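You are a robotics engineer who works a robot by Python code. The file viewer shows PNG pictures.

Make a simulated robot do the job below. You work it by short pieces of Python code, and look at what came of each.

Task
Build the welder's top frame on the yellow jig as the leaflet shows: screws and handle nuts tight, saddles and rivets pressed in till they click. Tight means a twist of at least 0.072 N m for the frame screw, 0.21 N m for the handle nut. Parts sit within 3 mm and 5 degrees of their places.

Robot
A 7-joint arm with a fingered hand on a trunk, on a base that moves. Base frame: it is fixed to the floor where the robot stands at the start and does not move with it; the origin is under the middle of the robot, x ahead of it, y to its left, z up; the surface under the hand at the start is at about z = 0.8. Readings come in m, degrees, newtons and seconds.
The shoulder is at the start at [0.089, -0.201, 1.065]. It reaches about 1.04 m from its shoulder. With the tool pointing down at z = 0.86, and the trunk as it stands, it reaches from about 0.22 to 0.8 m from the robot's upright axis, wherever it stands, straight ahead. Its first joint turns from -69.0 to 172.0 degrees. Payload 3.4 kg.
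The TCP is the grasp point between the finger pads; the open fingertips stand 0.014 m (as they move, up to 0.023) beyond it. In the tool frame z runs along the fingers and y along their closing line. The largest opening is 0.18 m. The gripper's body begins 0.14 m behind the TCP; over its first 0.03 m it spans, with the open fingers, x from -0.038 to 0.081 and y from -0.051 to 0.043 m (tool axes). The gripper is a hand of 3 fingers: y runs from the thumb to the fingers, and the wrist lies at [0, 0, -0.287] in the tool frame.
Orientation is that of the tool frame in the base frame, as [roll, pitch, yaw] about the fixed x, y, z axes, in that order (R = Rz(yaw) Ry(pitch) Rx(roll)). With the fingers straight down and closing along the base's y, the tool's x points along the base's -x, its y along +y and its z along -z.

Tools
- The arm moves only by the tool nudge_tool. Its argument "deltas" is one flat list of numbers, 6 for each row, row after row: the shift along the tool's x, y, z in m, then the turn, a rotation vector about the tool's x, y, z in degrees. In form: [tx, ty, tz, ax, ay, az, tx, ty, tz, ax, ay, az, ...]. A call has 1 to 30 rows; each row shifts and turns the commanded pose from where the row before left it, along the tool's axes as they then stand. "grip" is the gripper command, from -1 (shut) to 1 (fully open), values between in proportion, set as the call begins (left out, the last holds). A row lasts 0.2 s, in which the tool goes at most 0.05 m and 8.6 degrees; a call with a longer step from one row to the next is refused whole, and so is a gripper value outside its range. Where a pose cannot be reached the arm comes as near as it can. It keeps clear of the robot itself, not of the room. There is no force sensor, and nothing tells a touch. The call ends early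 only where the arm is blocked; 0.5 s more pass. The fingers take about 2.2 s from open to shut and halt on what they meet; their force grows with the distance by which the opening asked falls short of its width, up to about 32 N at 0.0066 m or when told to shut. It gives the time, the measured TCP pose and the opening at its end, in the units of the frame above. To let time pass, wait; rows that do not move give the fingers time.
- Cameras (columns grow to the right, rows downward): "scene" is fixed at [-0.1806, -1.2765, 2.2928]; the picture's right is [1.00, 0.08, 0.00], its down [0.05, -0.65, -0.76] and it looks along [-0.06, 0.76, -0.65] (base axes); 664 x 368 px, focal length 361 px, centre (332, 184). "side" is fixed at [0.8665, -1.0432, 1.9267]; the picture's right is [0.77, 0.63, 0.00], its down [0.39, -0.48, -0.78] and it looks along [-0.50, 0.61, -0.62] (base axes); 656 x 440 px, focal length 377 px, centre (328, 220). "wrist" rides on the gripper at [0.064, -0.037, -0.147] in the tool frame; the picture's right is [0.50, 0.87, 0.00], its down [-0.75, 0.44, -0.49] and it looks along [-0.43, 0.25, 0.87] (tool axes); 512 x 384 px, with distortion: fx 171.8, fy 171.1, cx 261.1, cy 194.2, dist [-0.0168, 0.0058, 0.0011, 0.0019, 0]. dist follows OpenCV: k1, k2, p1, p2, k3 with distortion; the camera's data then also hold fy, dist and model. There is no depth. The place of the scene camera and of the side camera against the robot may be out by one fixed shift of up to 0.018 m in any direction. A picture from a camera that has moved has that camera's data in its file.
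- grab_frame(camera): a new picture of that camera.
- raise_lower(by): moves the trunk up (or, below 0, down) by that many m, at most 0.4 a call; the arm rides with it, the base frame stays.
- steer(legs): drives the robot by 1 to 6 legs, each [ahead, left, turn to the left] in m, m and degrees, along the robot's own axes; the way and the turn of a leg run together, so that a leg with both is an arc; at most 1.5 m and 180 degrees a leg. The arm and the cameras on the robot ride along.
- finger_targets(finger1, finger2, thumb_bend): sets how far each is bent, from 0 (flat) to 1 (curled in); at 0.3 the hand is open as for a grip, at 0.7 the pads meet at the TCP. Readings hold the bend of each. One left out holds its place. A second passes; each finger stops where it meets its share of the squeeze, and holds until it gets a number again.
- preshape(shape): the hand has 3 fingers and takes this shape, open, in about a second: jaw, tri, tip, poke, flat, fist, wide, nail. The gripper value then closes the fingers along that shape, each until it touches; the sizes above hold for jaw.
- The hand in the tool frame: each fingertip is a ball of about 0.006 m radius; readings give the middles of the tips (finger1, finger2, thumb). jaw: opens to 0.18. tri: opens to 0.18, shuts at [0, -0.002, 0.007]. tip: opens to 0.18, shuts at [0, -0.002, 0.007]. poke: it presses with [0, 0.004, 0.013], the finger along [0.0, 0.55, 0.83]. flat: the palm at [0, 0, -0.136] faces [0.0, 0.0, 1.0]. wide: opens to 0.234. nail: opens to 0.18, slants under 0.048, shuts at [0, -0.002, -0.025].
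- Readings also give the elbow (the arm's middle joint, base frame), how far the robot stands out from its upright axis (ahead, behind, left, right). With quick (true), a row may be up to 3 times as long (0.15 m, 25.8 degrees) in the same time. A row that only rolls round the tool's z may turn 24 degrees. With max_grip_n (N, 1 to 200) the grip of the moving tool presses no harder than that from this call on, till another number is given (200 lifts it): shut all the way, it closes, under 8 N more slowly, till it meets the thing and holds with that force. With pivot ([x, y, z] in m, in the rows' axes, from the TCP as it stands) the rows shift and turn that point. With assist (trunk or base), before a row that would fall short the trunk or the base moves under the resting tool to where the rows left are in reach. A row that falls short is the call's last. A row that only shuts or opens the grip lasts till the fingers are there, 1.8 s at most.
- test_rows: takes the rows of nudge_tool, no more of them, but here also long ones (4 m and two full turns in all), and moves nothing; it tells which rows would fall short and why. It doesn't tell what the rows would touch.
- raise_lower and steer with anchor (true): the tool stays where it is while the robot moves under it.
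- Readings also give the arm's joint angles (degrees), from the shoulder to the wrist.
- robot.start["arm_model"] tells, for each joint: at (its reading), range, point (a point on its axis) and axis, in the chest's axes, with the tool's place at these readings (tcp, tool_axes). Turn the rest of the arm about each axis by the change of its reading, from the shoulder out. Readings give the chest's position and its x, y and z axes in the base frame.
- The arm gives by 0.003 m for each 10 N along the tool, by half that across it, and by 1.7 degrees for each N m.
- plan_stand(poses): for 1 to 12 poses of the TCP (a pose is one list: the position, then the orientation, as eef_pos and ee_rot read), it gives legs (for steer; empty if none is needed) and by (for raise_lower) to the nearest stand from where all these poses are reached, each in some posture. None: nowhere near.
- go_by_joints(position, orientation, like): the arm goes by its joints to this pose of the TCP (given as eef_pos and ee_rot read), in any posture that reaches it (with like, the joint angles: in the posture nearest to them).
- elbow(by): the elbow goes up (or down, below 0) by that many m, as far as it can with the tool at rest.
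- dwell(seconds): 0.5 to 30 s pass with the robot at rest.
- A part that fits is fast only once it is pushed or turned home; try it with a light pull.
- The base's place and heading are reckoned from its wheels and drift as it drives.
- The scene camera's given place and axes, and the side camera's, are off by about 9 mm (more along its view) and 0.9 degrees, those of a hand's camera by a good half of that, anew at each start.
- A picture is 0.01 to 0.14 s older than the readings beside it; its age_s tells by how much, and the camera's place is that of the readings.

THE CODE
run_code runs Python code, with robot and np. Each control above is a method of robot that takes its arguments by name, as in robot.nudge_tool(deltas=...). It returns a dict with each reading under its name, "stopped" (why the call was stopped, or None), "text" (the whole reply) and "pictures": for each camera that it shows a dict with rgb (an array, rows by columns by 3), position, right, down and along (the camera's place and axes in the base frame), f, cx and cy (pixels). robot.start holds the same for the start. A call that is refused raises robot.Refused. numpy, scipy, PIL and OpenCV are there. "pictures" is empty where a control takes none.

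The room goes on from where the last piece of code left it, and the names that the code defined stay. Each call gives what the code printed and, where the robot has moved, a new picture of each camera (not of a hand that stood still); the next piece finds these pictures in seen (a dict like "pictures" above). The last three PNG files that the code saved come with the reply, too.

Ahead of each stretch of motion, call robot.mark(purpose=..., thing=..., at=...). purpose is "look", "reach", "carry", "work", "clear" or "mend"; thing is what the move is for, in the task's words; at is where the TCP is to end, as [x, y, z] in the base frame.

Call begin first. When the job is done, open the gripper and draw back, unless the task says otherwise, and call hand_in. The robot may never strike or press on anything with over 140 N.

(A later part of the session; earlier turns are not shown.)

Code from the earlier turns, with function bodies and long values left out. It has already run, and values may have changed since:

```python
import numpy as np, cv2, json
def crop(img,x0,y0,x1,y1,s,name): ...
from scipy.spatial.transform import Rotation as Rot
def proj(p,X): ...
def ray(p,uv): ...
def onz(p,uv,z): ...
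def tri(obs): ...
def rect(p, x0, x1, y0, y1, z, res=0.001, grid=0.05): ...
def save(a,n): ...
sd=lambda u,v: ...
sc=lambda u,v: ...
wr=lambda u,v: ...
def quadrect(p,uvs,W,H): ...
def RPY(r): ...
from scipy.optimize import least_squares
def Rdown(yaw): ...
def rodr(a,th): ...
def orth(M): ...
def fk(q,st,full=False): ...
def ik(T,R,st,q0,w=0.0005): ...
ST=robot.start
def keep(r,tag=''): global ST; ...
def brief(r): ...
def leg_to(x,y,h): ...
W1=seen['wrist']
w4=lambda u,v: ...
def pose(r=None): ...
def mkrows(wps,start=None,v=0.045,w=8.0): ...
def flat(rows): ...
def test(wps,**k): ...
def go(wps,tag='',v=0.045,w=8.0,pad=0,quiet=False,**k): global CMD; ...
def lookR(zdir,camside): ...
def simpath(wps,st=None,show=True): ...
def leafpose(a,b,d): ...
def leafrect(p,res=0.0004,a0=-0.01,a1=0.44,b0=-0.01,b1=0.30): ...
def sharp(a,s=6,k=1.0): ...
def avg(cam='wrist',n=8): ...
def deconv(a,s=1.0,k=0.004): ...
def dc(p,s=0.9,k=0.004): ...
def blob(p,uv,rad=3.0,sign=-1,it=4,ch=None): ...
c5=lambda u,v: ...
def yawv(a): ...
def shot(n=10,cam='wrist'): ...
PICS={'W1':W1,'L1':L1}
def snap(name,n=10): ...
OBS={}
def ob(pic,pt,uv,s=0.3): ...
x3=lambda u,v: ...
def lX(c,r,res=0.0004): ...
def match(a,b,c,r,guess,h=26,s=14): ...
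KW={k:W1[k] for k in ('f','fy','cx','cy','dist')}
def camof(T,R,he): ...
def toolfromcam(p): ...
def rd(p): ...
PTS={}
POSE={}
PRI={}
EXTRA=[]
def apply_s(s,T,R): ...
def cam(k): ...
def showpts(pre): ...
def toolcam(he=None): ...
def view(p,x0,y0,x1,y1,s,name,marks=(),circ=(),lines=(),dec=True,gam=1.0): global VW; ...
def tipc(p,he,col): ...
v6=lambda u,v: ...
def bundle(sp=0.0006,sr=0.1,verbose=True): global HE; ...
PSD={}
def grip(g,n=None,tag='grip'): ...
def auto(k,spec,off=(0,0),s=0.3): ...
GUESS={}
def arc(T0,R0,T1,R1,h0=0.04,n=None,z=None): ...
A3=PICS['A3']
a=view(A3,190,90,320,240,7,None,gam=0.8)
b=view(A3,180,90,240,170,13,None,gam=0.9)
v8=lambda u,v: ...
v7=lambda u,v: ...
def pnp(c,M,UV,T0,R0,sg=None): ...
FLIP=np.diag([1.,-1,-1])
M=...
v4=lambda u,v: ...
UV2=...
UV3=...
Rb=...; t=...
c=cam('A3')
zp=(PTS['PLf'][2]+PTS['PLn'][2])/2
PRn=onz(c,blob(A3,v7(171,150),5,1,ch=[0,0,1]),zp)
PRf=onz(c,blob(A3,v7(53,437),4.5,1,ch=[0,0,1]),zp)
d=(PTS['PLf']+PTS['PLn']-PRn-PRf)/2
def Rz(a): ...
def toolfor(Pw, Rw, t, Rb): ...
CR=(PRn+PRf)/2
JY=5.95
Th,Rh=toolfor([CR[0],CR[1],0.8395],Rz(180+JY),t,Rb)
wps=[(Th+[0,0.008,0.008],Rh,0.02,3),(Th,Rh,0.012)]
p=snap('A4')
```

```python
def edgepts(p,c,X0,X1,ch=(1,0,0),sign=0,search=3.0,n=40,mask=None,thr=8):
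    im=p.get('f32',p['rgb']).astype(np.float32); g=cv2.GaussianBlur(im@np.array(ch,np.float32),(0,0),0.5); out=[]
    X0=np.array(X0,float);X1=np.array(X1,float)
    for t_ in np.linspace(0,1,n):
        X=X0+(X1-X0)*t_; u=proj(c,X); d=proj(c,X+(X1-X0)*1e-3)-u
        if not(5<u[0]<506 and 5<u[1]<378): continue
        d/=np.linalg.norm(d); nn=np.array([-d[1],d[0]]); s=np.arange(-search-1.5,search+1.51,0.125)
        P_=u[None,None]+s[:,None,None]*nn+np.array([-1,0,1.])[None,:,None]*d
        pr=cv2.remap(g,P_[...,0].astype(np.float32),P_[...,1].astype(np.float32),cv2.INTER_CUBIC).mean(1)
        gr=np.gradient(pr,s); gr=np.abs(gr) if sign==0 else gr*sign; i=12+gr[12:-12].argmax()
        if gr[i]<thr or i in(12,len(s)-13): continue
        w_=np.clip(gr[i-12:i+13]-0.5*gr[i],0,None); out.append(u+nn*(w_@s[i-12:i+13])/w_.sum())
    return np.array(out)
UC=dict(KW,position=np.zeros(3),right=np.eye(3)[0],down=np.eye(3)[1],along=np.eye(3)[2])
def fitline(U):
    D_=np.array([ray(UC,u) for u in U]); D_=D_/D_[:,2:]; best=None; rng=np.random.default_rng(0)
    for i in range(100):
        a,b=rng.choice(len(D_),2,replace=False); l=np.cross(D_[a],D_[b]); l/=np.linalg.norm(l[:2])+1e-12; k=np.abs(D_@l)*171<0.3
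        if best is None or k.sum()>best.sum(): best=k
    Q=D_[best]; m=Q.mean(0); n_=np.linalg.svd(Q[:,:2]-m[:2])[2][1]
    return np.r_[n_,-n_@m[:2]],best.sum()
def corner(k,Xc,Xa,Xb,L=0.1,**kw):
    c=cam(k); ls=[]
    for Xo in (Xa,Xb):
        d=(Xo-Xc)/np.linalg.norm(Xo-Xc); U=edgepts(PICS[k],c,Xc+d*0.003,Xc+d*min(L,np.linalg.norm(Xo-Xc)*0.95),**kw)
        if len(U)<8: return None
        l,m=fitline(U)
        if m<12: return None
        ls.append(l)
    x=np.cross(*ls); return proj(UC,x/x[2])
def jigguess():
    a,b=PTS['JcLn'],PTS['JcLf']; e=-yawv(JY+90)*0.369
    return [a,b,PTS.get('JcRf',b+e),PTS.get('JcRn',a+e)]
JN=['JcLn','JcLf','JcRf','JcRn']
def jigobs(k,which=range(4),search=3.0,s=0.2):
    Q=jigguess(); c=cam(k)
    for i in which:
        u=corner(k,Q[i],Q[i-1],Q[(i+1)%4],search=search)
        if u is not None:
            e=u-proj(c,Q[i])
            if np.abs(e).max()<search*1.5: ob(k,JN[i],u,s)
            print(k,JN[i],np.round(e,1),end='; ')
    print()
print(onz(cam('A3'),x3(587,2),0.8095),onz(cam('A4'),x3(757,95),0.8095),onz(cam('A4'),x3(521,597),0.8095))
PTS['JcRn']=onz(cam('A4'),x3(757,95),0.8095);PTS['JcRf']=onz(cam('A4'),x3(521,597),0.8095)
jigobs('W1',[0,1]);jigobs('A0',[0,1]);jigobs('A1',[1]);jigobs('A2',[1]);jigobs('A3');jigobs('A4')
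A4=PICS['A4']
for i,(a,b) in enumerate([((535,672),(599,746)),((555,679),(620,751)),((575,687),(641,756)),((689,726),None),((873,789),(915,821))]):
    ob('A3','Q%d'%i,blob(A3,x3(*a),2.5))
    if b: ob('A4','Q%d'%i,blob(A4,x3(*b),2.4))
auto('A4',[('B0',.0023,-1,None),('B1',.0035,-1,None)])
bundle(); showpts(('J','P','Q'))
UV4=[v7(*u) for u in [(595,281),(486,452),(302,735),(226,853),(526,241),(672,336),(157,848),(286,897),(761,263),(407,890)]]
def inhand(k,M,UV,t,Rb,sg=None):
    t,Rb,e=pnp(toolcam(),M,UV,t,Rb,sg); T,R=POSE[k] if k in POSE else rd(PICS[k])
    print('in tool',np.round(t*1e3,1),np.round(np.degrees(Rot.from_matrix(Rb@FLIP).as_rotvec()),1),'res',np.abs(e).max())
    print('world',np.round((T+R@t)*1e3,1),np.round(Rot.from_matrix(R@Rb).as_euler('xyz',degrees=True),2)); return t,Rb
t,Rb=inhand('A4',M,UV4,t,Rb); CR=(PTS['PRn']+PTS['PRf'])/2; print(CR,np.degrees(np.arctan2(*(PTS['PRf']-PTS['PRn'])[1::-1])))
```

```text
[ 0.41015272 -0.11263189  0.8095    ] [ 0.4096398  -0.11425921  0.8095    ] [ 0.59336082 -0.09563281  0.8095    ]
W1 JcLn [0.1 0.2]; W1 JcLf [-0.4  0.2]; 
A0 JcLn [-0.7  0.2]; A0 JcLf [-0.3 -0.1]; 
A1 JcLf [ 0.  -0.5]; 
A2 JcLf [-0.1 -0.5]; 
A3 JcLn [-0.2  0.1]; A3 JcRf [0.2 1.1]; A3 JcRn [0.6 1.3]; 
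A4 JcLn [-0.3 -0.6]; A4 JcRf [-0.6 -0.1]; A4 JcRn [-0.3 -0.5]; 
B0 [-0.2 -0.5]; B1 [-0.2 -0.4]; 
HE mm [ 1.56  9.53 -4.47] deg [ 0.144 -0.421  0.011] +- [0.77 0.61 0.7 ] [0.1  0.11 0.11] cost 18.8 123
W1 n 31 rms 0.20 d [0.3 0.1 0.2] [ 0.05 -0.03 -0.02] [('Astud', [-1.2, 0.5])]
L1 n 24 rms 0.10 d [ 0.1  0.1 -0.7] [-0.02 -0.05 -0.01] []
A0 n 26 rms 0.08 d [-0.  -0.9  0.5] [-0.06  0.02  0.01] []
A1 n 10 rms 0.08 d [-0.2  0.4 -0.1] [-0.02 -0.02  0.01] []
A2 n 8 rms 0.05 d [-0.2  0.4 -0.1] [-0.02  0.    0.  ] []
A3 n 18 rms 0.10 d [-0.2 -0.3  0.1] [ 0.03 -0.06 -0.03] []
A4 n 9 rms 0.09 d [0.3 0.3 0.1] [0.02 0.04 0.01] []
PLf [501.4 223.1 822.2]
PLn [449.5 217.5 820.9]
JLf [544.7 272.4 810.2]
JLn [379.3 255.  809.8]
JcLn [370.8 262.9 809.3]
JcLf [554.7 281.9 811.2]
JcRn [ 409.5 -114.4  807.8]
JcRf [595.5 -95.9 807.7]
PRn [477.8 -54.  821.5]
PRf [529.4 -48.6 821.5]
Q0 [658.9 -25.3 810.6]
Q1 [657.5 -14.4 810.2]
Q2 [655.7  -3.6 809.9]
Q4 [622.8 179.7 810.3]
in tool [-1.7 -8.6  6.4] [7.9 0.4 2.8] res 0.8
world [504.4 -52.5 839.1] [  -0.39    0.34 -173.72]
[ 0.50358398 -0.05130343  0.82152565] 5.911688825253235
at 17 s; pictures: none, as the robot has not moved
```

```python
def eqz(ns,s=0.0002):
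    for a,b in zip(ns[:-1],ns[1:]): EXTRA.append(((a,b),lambda A,B,s=s:(A[2]-B[2])/s))
eqz(JN); eqz(['PLf','PLn']); eqz(['A0','A1','A3','B0','B1','B2','B3']); eqz(['R0','R1','R2','Q0','Q1','Q2','Q4'],0.0003)
EXTRA.append((('PLf','PRf'),lambda A,B:(A[2]-B[2])/0.0002)); EXTRA.append((('PLn','PRn'),lambda A,B:(A[2]-B[2])/0.0002))
PRI['PRn']=(PRn,np.array([.01,.01,.01])); PRI['PRf']=(PRf,np.array([.01,.01,.01]))
bundle(); showpts(('J','P','Q','B'))
t,Rb=inhand('A4',M,UV4,t,Rb); CR=(PTS['PRn']+PTS['PRf'])/2; print(CR,np.degrees(np.arctan2(*(PTS['PRf']-PTS['PRn'])[1::-1])))
```

```text
HE mm [ 1.56  9.52 -4.45] deg [ 0.156 -0.411  0.007] +- [0.77 0.59 0.69] [0.09 0.1  0.1 ] cost 21.0 141
W1 n 31 rms 0.21 d [0.2 0.1 0.2] [ 0.06 -0.02 -0.03] [('Astud', [-1.3, 0.6])]
L1 n 24 rms 0.10 d [ 0.1  0.1 -0.7] [-0.01 -0.05 -0.  ] []
A0 n 26 rms 0.09 d [-0.  -0.9  0.5] [-0.06  0.03  0.01] []
A1 n 10 rms 0.09 d [-0.2  0.4 -0.1] [-0.02 -0.01  0.01] []
A2 n 8 rms 0.06 d [-0.2  0.4 -0.1] [-0.01  0.01  0.01] []
A3 n 18 rms 0.11 d [-0.2 -0.6  0.2] [ 0.03 -0.04 -0.04] []
A4 n 9 rms 0.08 d [0.3 0.6 0.1] [-0.01  0.02  0.01] []
B0 [428.6 321.6 817.6]
PLf [501.1 222.7 820.9]
PLn [449.5 217.4 820.9]
JLf [544.6 272.3 809.8]
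JLn [379.1 254.9 809.7]
B1 [421.2 346.5 817.5]
B2 [406.1 396.3 817.5]
B3 [398.9 421.2 817.5]
JcLn [370.7 262.8 809.3]
JcLf [554.4 281.7 809.3]
JcRn [ 409.7 -114.1  809.3]
JcRf [594.2 -95.6 809.3]
PRn [477.9 -54.4 820.9]
PRf [529.6 -49.  820.9]
Q0 [658.3 -25.3 811. ]
Q1 [656.5 -14.6 811. ]
Q2 [654.4  -3.9 811. ]
Q4 [621.9 178.6 811. ]
in tool [-1.6 -8.6  6.5] [7.9 0.4 2.8] res 0.8
world [504.4 -52.3 839.2] [  -0.35    0.34 -173.71]
[ 0.50374195 -0.0516808   0.82088876] 5.927185322779467
at 17 s; pictures: none, as the robot has not moved
```

```python
JY=5.93; CMD=POSE['A4']
Th,Rh=toolfor([CR[0],CR[1],0.8375],Rz(180+JY),t,Rb)
go([(Th,Rh),(Th-[0,0,0.008],Rh,0.003)],'insA')
p=snap('A5'); view(p,190,90,320,240,7,'b.png',gam=0.8); print(ST['fingertips'])
```

```text
t 17.8 stop None pos [0.5013, -0.0454, 0.8365] rot [172.2, 0.3, -170.9] w 0.0364 q [88.2, 147.0, -85.1, 100.7, -70.6, 84.4, 84.1] base [-0.0563, 0.2967, 50.2]
  err mm [ 0.4 -1.  -0.6] deg [-0.16  0.27  0.43]
[[0.002, 0.0103, 0.0028], [-0.006, 0.0111, 0.0033], [0.0004, -0.0287, 0.0058]]
at 18 s; pictures: scene, wrist, side, b.png
```

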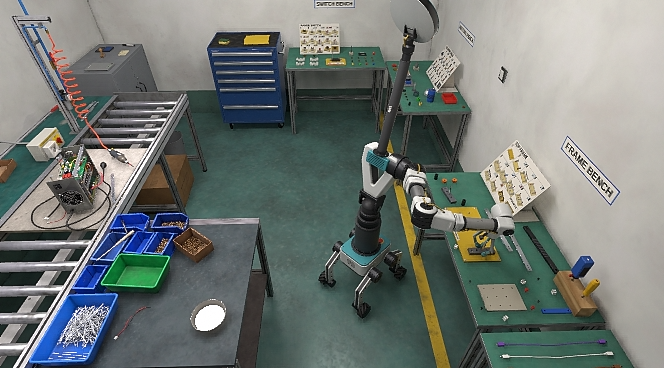

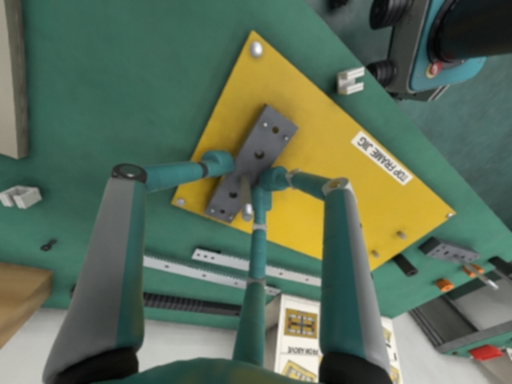

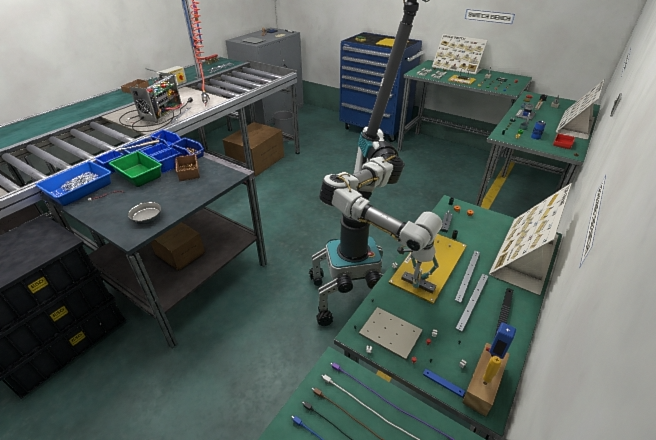

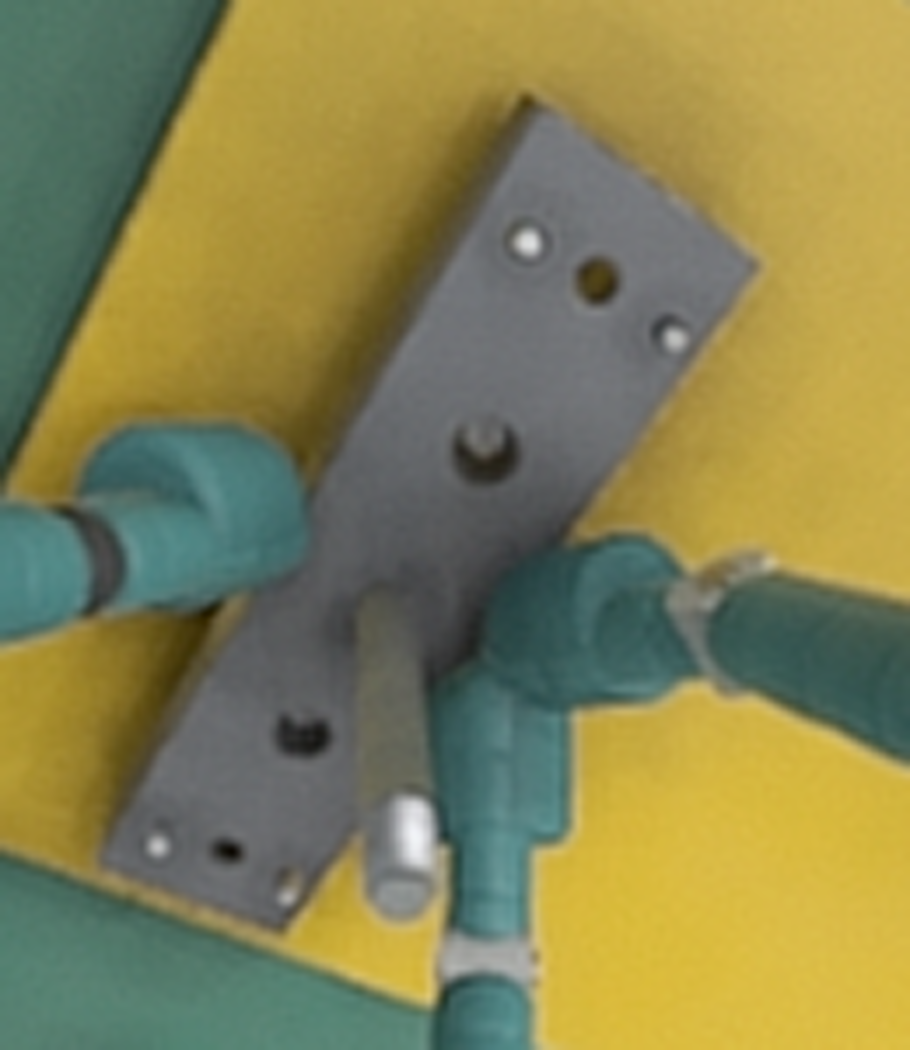

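```python
T0,R0=CMD
go([(T0-[0,0,0.006],R0,0.003)],'seatA')
robot.mark(purpose='clear',thing='first cross block',at=(T0+[0,0,0.075]).tolist())
grip(-0.1)
T0,R0=CMD
cB=(PTS['B0']+PTS['B3'])/2; d=PTS['B3']-PTS['B0']; yB=np.degrees(np.arctan2(d[1],d[0]))+180
RB=Rdown(yB); TB=np.array([cB[0],cB[1],0.8185])-RB@np.array([0,-0.0074,0])
go([(T0+[0,0,0.03],R0,0.03),(T0+[0,0.0,0.08],Rdown(190),0.045)],'upA')
p=snap('A6'); view(p,0,0,512,384,3,'a.png',gam=0.8)
```

```text
t 18.5 stop None pos [0.5002, -0.0454, 0.8354] rot [172.2, 0.6, -171.0] w 0.0368 q [88.3, 146.9, -85.5, 100.7, -70.7, 84.0, 84.1] base [-0.0563, 0.2967, 50.2]
  err mm [-0.7 -1.   4.3] deg [-0.12 -0.02  0.33]
t 23.7 stop None pos [0.5022, -0.0451, 0.8316] rot [172.2, 0.3, -170.9] w 0.0855 q [88.4, 146.8, -85.9, 100.8, -71.0, 83.7, 84.1] base [-0.0563, 0.2967, 50.2]
  tips [[0.042, 0.0238, 0.0072], [-0.0405, 0.0228, 0.0081], [0.0001, -0.051, 0.0071]] err [ 1.3 -0.7  0.5]
t 24.9 stop None pos [0.5008, -0.0436, 0.9107] rot [-179.9, -0.3, -170.0] w 0.082 q [83.6, 147.3, -72.4, 103.0, -72.8, 92.4, 88.9] base [-0.0563, 0.2967, 50.2]
  err mm [-0.1  0.8 -0.4] deg [-0.15  0.28  0.  ]
at 25 s; pictures: scene, wrist, side, a.png
```

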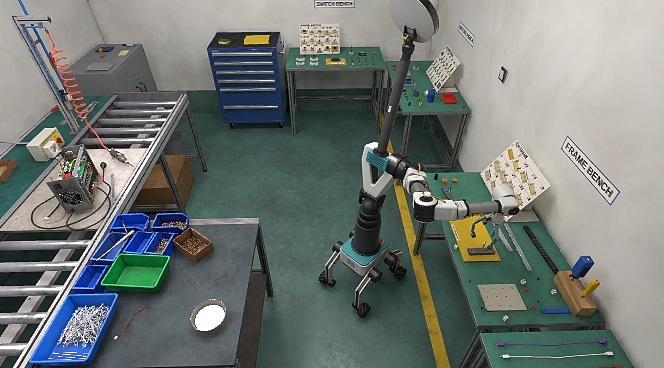

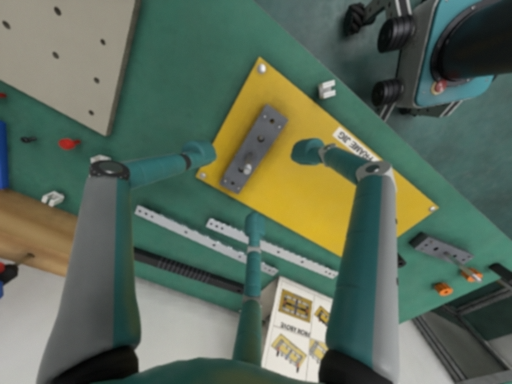

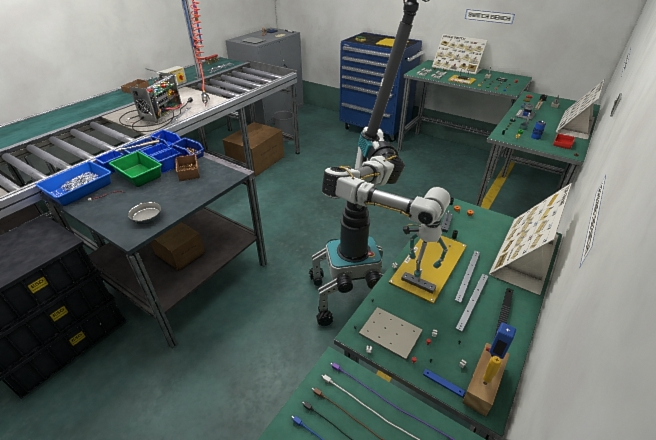

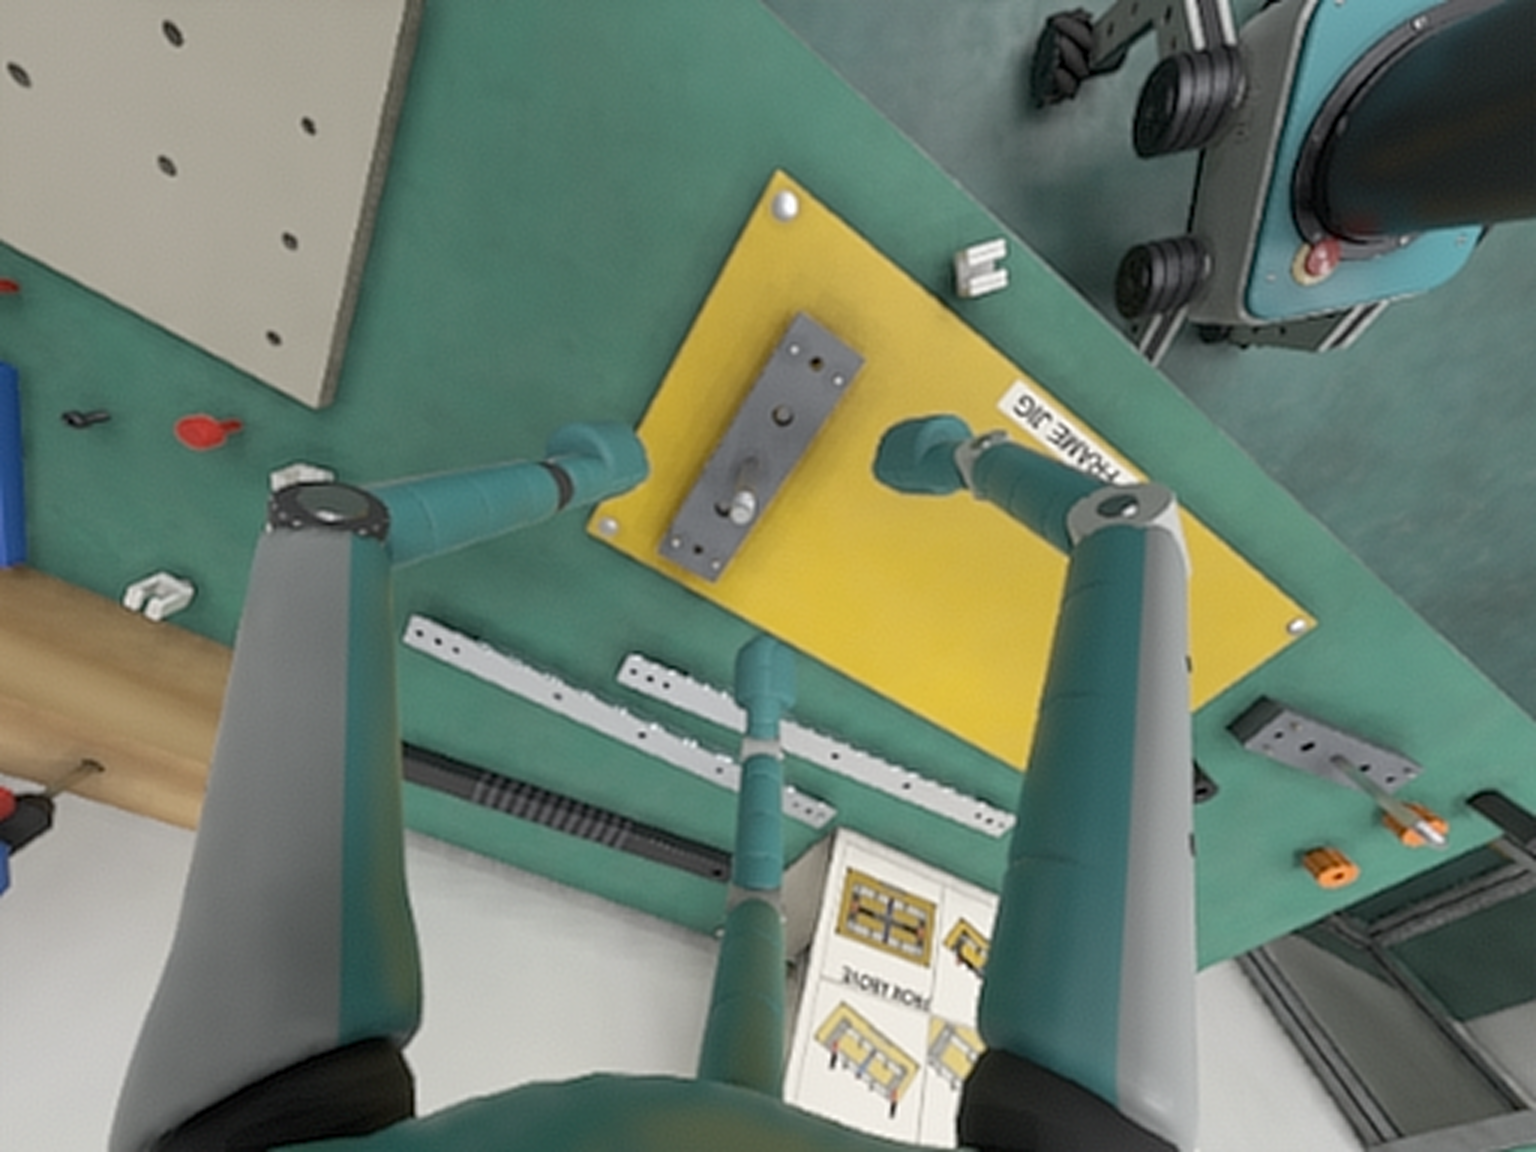

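```python
A6=PICS['A6']
jigobs('A5');jigobs('A6')
auto('A6',[('B0',.0023,-1,None),('B1',.0035,-1,None),('B2',.0035,-1,None),('Q0',.002,-1,None),('Q1',.002,-1,None),('Q2',.002,-1,None),('Q4',.002,-1,None),('N0',.003,-1,[1,0,0])])
auto('A5',[('B0',.0023,-1,None),('B1',.0035,-1,None),('Q0',.002,-1,None),('Q1',.002,-1,None),('Q2',.002,-1,None),('Q4',.002,-1,None)])
bundle(verbose=['A5','A6'])
c=cam('A6')
UV6=[blob(A6,x3(816,363),3.4),blob(A6,x3(783,414),4.6),blob(A6,x3(698,549),2.8),blob(A6,x3(794,349),2.2,1),blob(A6,x3(838,381),2.2,1),blob(A6,x3(677,542),2.2,1),blob(A6,x3(716,566),2.2,1),x3(866,359),x3(742,511)]
M6=[M[i] for i in (0,1,3,4,5,6,7,8,9)]
tw,Rw,e=pnp(c,M6,UV6,np.array([0.5037,-0.0517,0.825]),Rz(186)); print(tw,Rot.from_matrix(Rw).as_euler('xyz',degrees=True),np.abs(e).max())
# block thickness from block B's end face in A3
c=cam('A3')
for top,bot in [((318,452),(252,400)),((193,568),(135,510))]:
    X=onz(c,v8(*top),0.8175); zs=np.arange(0.79,0.81,0.0002); d=[np.linalg.norm(proj(c,[X[0],X[1],z])-v8(*bot)) for z in zs]; print('bottom z',zs[np.argmin(d)],min(d))
print(tri([(cam('A3'),x3(588,0)),(cam('A4'),x3(757,95))]))
```

```text
A5 JcLn [ 0.1 -0.9]; A5 JcRf [-0.2 -0.9]; A5 JcRn [-0.7 -1.6]; 
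A6 JcLn [ 0.1 -0.6]; A6 JcRf [-0.2 -0.4]; A6 JcRn [-0.6 -0.8]; 
B0 [ 0.2 -0.5]; B1 [ 0.2 -0.5]; B2 [-0.  -0.3]; Q0 [-0.2 -0.3]; Q1 [-0.1 -0.2]; Q2 [-0.1 -0.3]; Q4 [ 0.1 -0.3]; N0 [1.4 5.9]; 
B0 [ 0.1 -0.8]; B1 [ 0.2 -0.9]; Q0 [-0.1 -0.6]; Q1 [-0.1 -0.7]; Q2 [-0.  -0.6]; Q4 [ 0.1 -0.5]; 
HE mm [ 1.65  9.67 -4.55] deg [ 0.163 -0.439  0.017] +- [0.76 0.58 0.69] [0.09 0.09 0.1 ] cost 62.8 181
A5 n 9 rms 0.05 d [0.4 0.4 0.4] [ 0.01 -0.   -0.05] []
A6 n 11 rms 1.25 d [0.1 0.5 0.1] [-0.04  0.02 -0.03] [('N0', [-1.1, -5.8])]
[ 0.50410319 -0.05160653  0.82840464] [  -0.18595369    0.77151118 -173.44322436] 1.4
bottom z 0.8021999999999987 0.475472444431412
bottom z 0.8013999999999988 0.6653655611294268
(array([ 0.40890196, -0.1143098 ,  0.80721049]), [array([-0.1,  0.4]), array([ 0.2, -0.4])])
at 25 s; pictures: none, as the robot has not moved
```

```python
del OBS[('A6','N0')]
ob('A6','C0',UV6[0]);ob('A6','C1',UV6[1]);ob('A6','C3',UV6[2]); ob('A6','Cstud',x3(742,511),0.5)
for n,u in zip(['C0','C1','C3'],UV6): GUESS[n]=onz(cam('A6'),u,0.827)
robot.mark(purpose='reach',thing='second cross block',at=TB.tolist())
wps=[(np.array([TB[0],TB[1],0.912]),RB)]
simpath(wps)
go(wps,'preB')
p=snap('B0'); view(p,0,0,512,384,3,'a.png',gam=0.8)
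```

```text
[ 84 146 -72 106 -73  92  87] 0.0
[ 84 145 -69 112 -72  93  84] 0.0
[ 84 142 -66 118 -71  93  82] 0.0
[ 83 137 -63 123 -71  93  80] 0.0
[ 82 131 -58 127 -70  94  79] 0.0
[ 80 123 -53 130 -69  95  79] 0.0
[ 77 113 -46 131 -70  97  80] 0.0
[ 75  99 -40 131 -72 104  82] 0.0
[ 78  83 -39 130 -75 112  82] 0.0
[ 78  83 -39 130 -75 112  82] 0.0
t 28.8 stop None pos [0.4067, 0.3673, 0.9136] rot [179.7, 0.1, -73.4] w 0.082 q [72.5, 80.4, -31.4, 130.5, -74.7, 114.5, 84.5] base [-0.0563, 0.2967, 50.2]
  err mm [ 0.  -2.   1.6] deg [0.01 0.32 0.02]
at 29 s; pictures: scene, wrist, side, a.png
```

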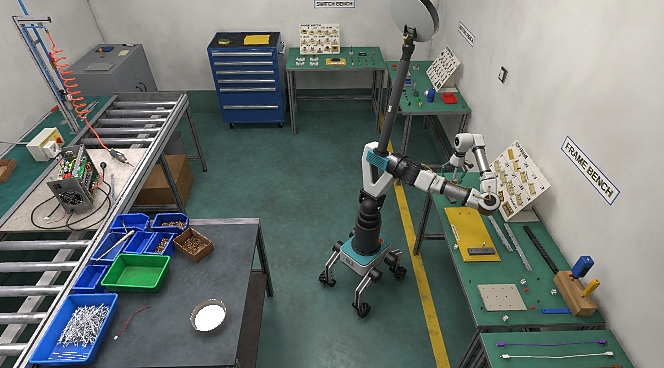

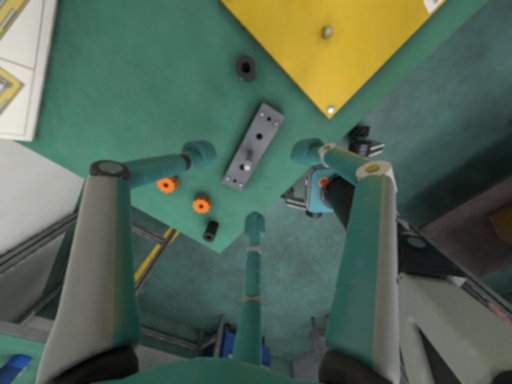

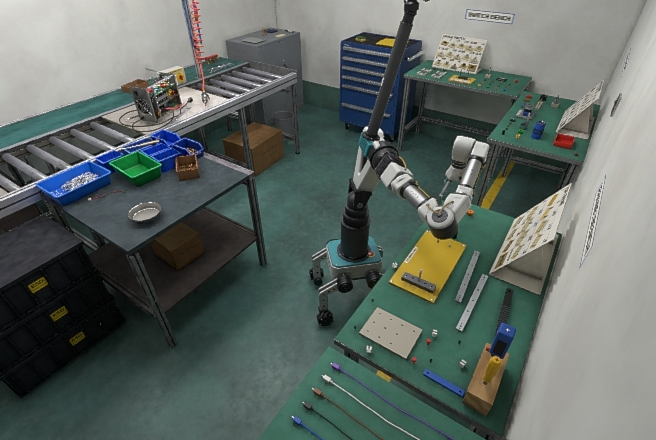

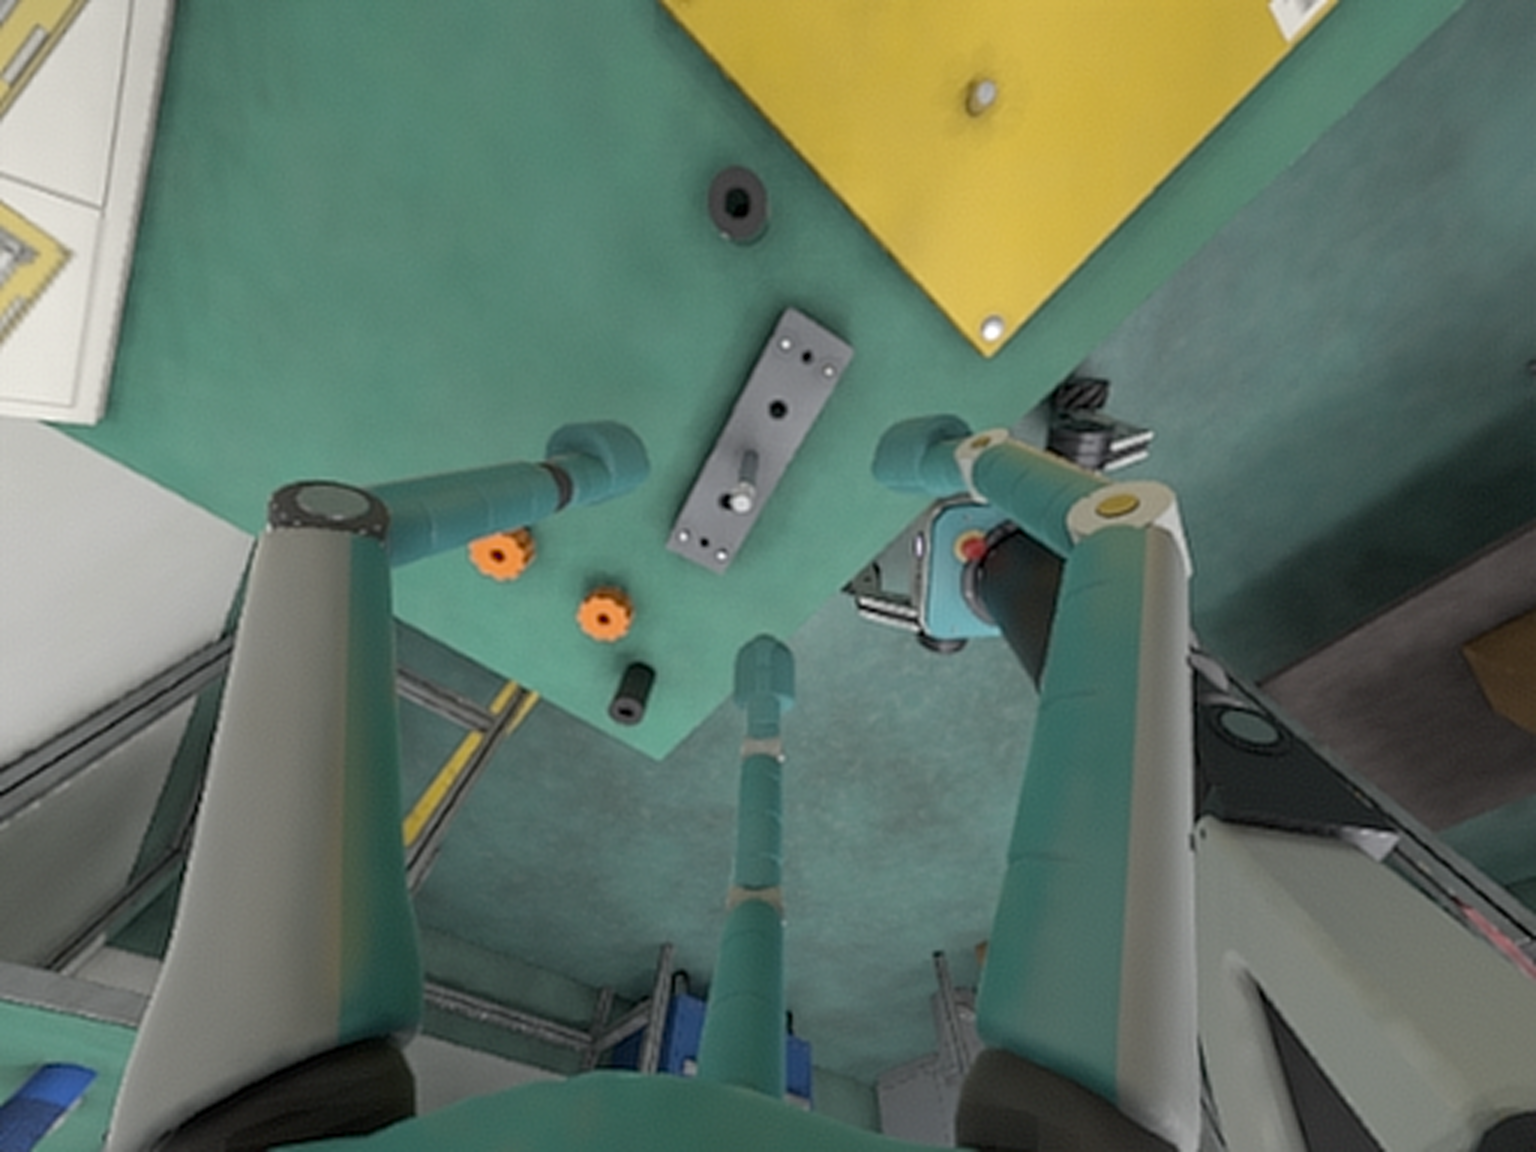

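```python
print(ST['elbow'])
B0p=PICS['B0']
auto('B0',[('B0',.0023,-1,None),('B1',.0035,-1,None),('B3',.0023,-1,None),('S0',.0035,-1,None),('N0',.003,-1,[1,0,0]),('N1',.003,-1,[1,0,0]),('PLn',.003,1,[0,0,1])])
jigobs('B0',[0])
ob('B0','S1',blob(B0p,x3(626,712),2.4),0.5); ob('W1','S1',blob(W1,w4(1229,764),2.2),0.5)
ob('B0','Tc',x3(659,760),0.6); ob('W1','Tc',w4(1301,792),0.6)
ob('B0','LfBL',x3(100,424),0.5); ob('W1','LfBL',w4(870,876),0.5); ob('A0','LfBL',x3(607,750),0.5)
bundle(verbose=['B0']); showpts(('T','Lf','S','B','N','PL')); print(PSD['Tc'],PSD['LfBL'])
```

```text
[0.4979, 0.0617, 1.0487]
B0 [-0.  -0.2]; B1 [-0.  -0.2]; B3 [-0.1  0. ]; S0 [ 0.1 -0.6]; N0 [-0.1  0.2]; N1 [-0.2  0. ]; PLn [ 0.3 -0.4]; 
B0 JcLn [ 0.2 -0.1]; 
HE mm [ 1.35  9.67 -4.54] deg [ 0.179 -0.399  0.016] +- [0.67 0.53 0.66] [0.09 0.09 0.09] cost 27.4 200
B0 n 11 rms 0.14 d [-0.1  0.1 -0.1] [ 0.04 -0.05  0.04] []
B0 [428.3 321.8 817.4]
N0 [470.  506.5 819.4]
N1 [406.4 498.2 819.7]
S0 [485.2 304.7 835.1]
PLf [500.9 222.8 820.8]
PLn [449.3 217.4 820.8]
B1 [420.9 346.7 817.3]
B2 [405.8 396.6 817.3]
B3 [398.6 421.6 817.3]
S1 [360.2 529.2 837.1]
Tc [301.7 580.2 804.5]
LfBL [647.9 597.9 806.7]
[0.00333251 0.00591674 0.006622  ] [0.00161246 0.00262879 0.00241632]
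at 29 s; pictures: none, as the robot has not moved
```

```python
CMD=POSE['B0']
def gv(w): return float(2*w/0.18-1)
cB=(PTS['B0']+PTS['B3'])/2; d=PTS['B3']-PTS['B0']; yB=np.degrees(np.arctan2(d[1],d[0]))+180
RB=Rdown(yB); TB=np.array([cB[0],cB[1],0.8165])-RB@np.array([0,-0.0074,0])
go([(TB+[0,0,0.02],RB,0.04),(TB,RB,0.012)],'downB')
grip(gv(0.043),20)
p=snap('B1'); view(p,190,90,320,240,7,'b.png',gam=0.8)
```

```text
t 30.3 stop None pos [0.4055, 0.3714, 0.8176] rot [-179.9, -0.1, -73.5] w 0.082 q [59.4, 87.4, -37.7, 134.9, -85.6, 97.6, 80.5] base [-0.0563, 0.2967, 50.2]
  err mm [-0.9  1.8  1.1] deg [-0.07 -0.12 -0.07]
t 32.9 stop None pos [0.406, 0.3719, 0.8174] rot [-179.9, -0.1, -73.5] w 0.0397 q [59.4, 87.3, -37.7, 134.8, -85.7, 97.6, 80.6] base [-0.0563, 0.2967, 50.2]
  tips [[0.0114, 0.0148, 0.003], [-0.0111, 0.0147, 0.0044], [-0.0012, -0.0277, 0.0061]] err [-0.4  2.3  0.9]
at 33 s; pictures: scene, wrist, side, b.png
```

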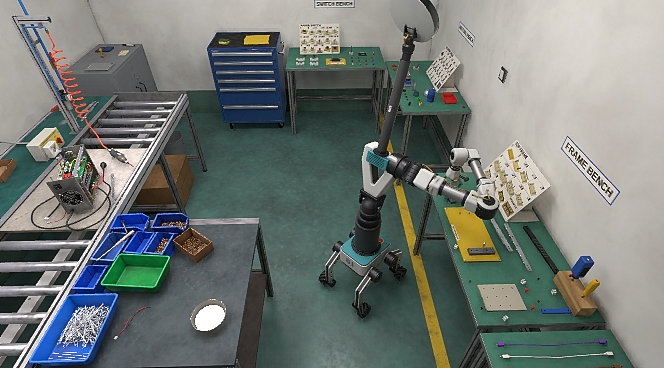

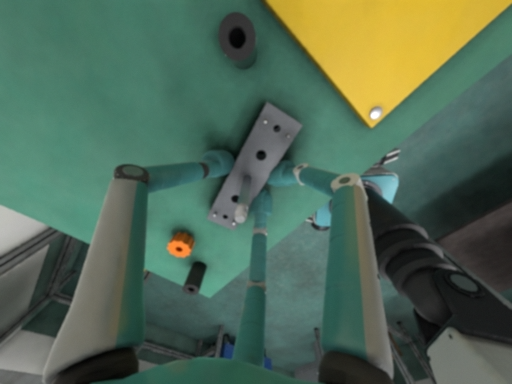

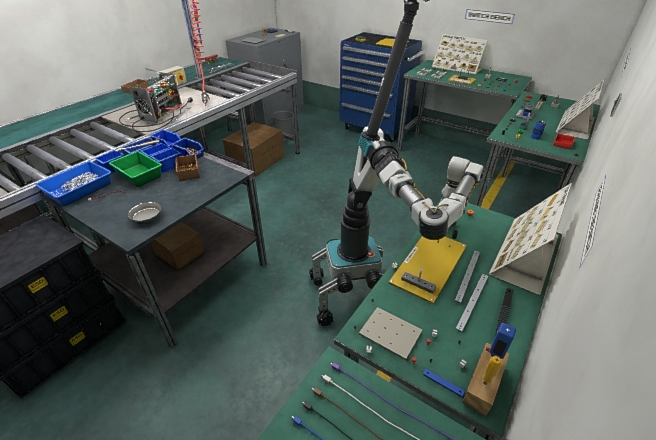

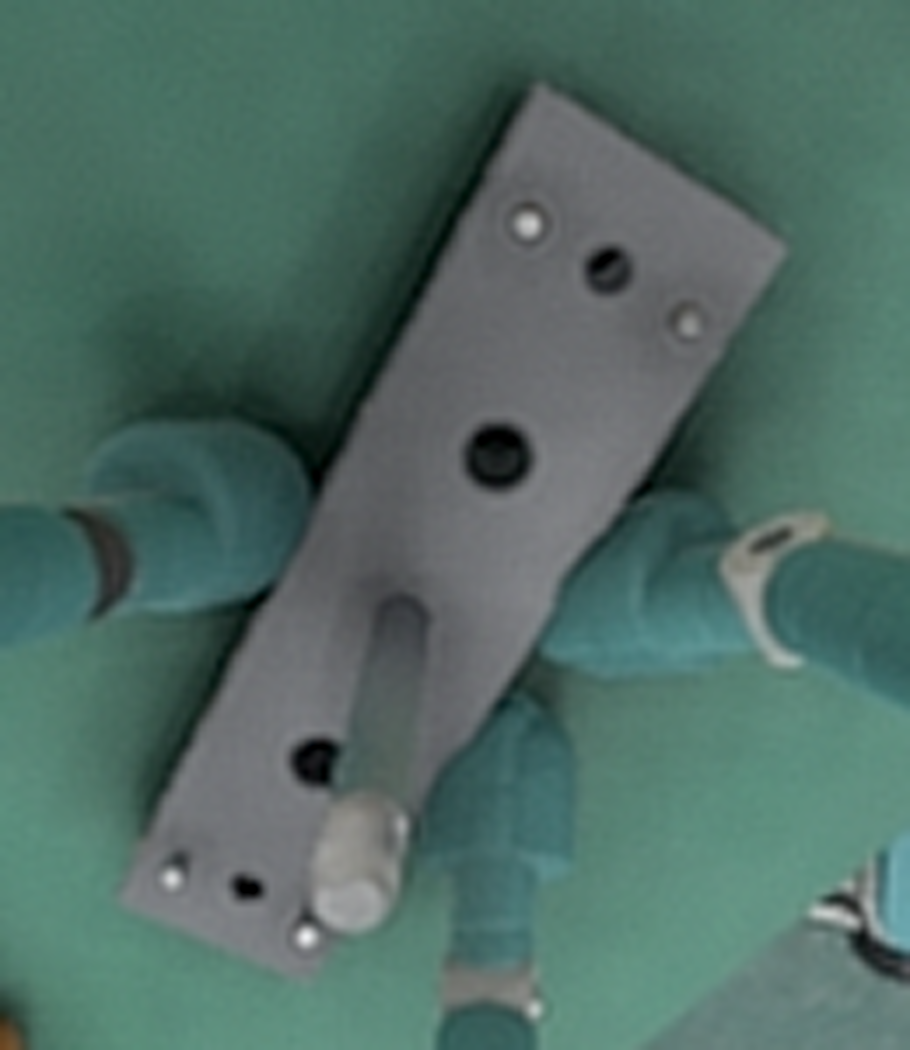

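```python
jigobs('B1',[0]); auto('B1',[('S0',.0035,-1,None),('N1',.003,-1,[1,0,0]),('S1',.003,-1,None)])
bundle(verbose=['B1'])
UV=[v7(*u) for u in [(608,270),(497,457),(319,761),(247,887),(527,223),(687,324),(172,877),(306,936),(790,250),(350,905)]]
t,Rb=inhand('B1',M,UV,np.array([0,-0.007,0.001]),FLIP)
CL=(PTS['PLn']+PTS['PLf'])/2; CMD=POSE['B1']; T0,R0=CMD
Th,Rh=toolfor([CL[0],CL[1],0.848],Rz(JY),t,Rb)
wps=[(T0+[0,0,0.012],R0,0.012),(T0+[0.003,-0.006,0.05],R0,0.04),(Th+[-0.005,0.015,0.02],Rh,0.03),(Th,Rh,0.015)]
simpath(wps)
robot.mark(purpose='carry',thing='second cross block',at=[Th[0],Th[1],0.827])
go(wps,'carryB'); print(ST['fingertips'],ST['elbow'])
p=snap('B2'); view(p,0,0,512,384,3,'a.png',gam=0.8); view(p,190,90,320,240,7,'b.png',gam=0.8)
```

```text
B1 JcLn [0.4 1.2]; 
S0 [-0.2  1.5]; N1 [-0.3  1.5]; S1 [-0.   0.8]; 
HE mm [ 1.66  9.6  -4.56] deg [ 0.161 -0.391  0.049] +- [0.63 0.51 0.66] [0.09 0.09 0.09] cost 29.5 208
B1 n 4 rms 0.06 d [ 0.4 -0.4 -0.7] [-0.   -0.01 -0.  ] []
in tool [ 1.1 -6.7 -2.8] [0.2 0.4 0.1] res 1.0
world [413.5 371.6 819.2] [  0.29  -0.42 -73.6 ]
[ 60  88 -37 134 -84  98  79] 0.0
[ 63  96 -36 133 -78  98  62] 0.0
[ 66 105 -43 132 -76  92  37] 0.0
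[ 70 112 -49 131 -75  89  12] 0.0
[ 73 117 -55 130 -75  88 -12] 0.0
[ 77 121 -59 127 -75  88 -36] 0.0
[ 77 123 -64 127 -77  85 -39] 0.0
t 36.5 stop None pos [0.4749, 0.2153, 0.844] rot [179.9, 0.5, 6.1] w 0.0416 q [77.3, 123.0, -63.4, 127.8, -76.3, 85.4, -38.3] base [-0.0563, 0.2967, 50.2]
  err mm [ 0.4  2.1 -1.3] deg [0.11 0.12 0.05]
[[0.024, 0.0142, 0.0064], [-0.024, 0.0139, 0.0064], [-0.0006, -0.0265, 0.0067]] [0.3103, -0.0995, 1.1594]
at 36 s; pictures: scene, wrist, side, a.png, b.png
```

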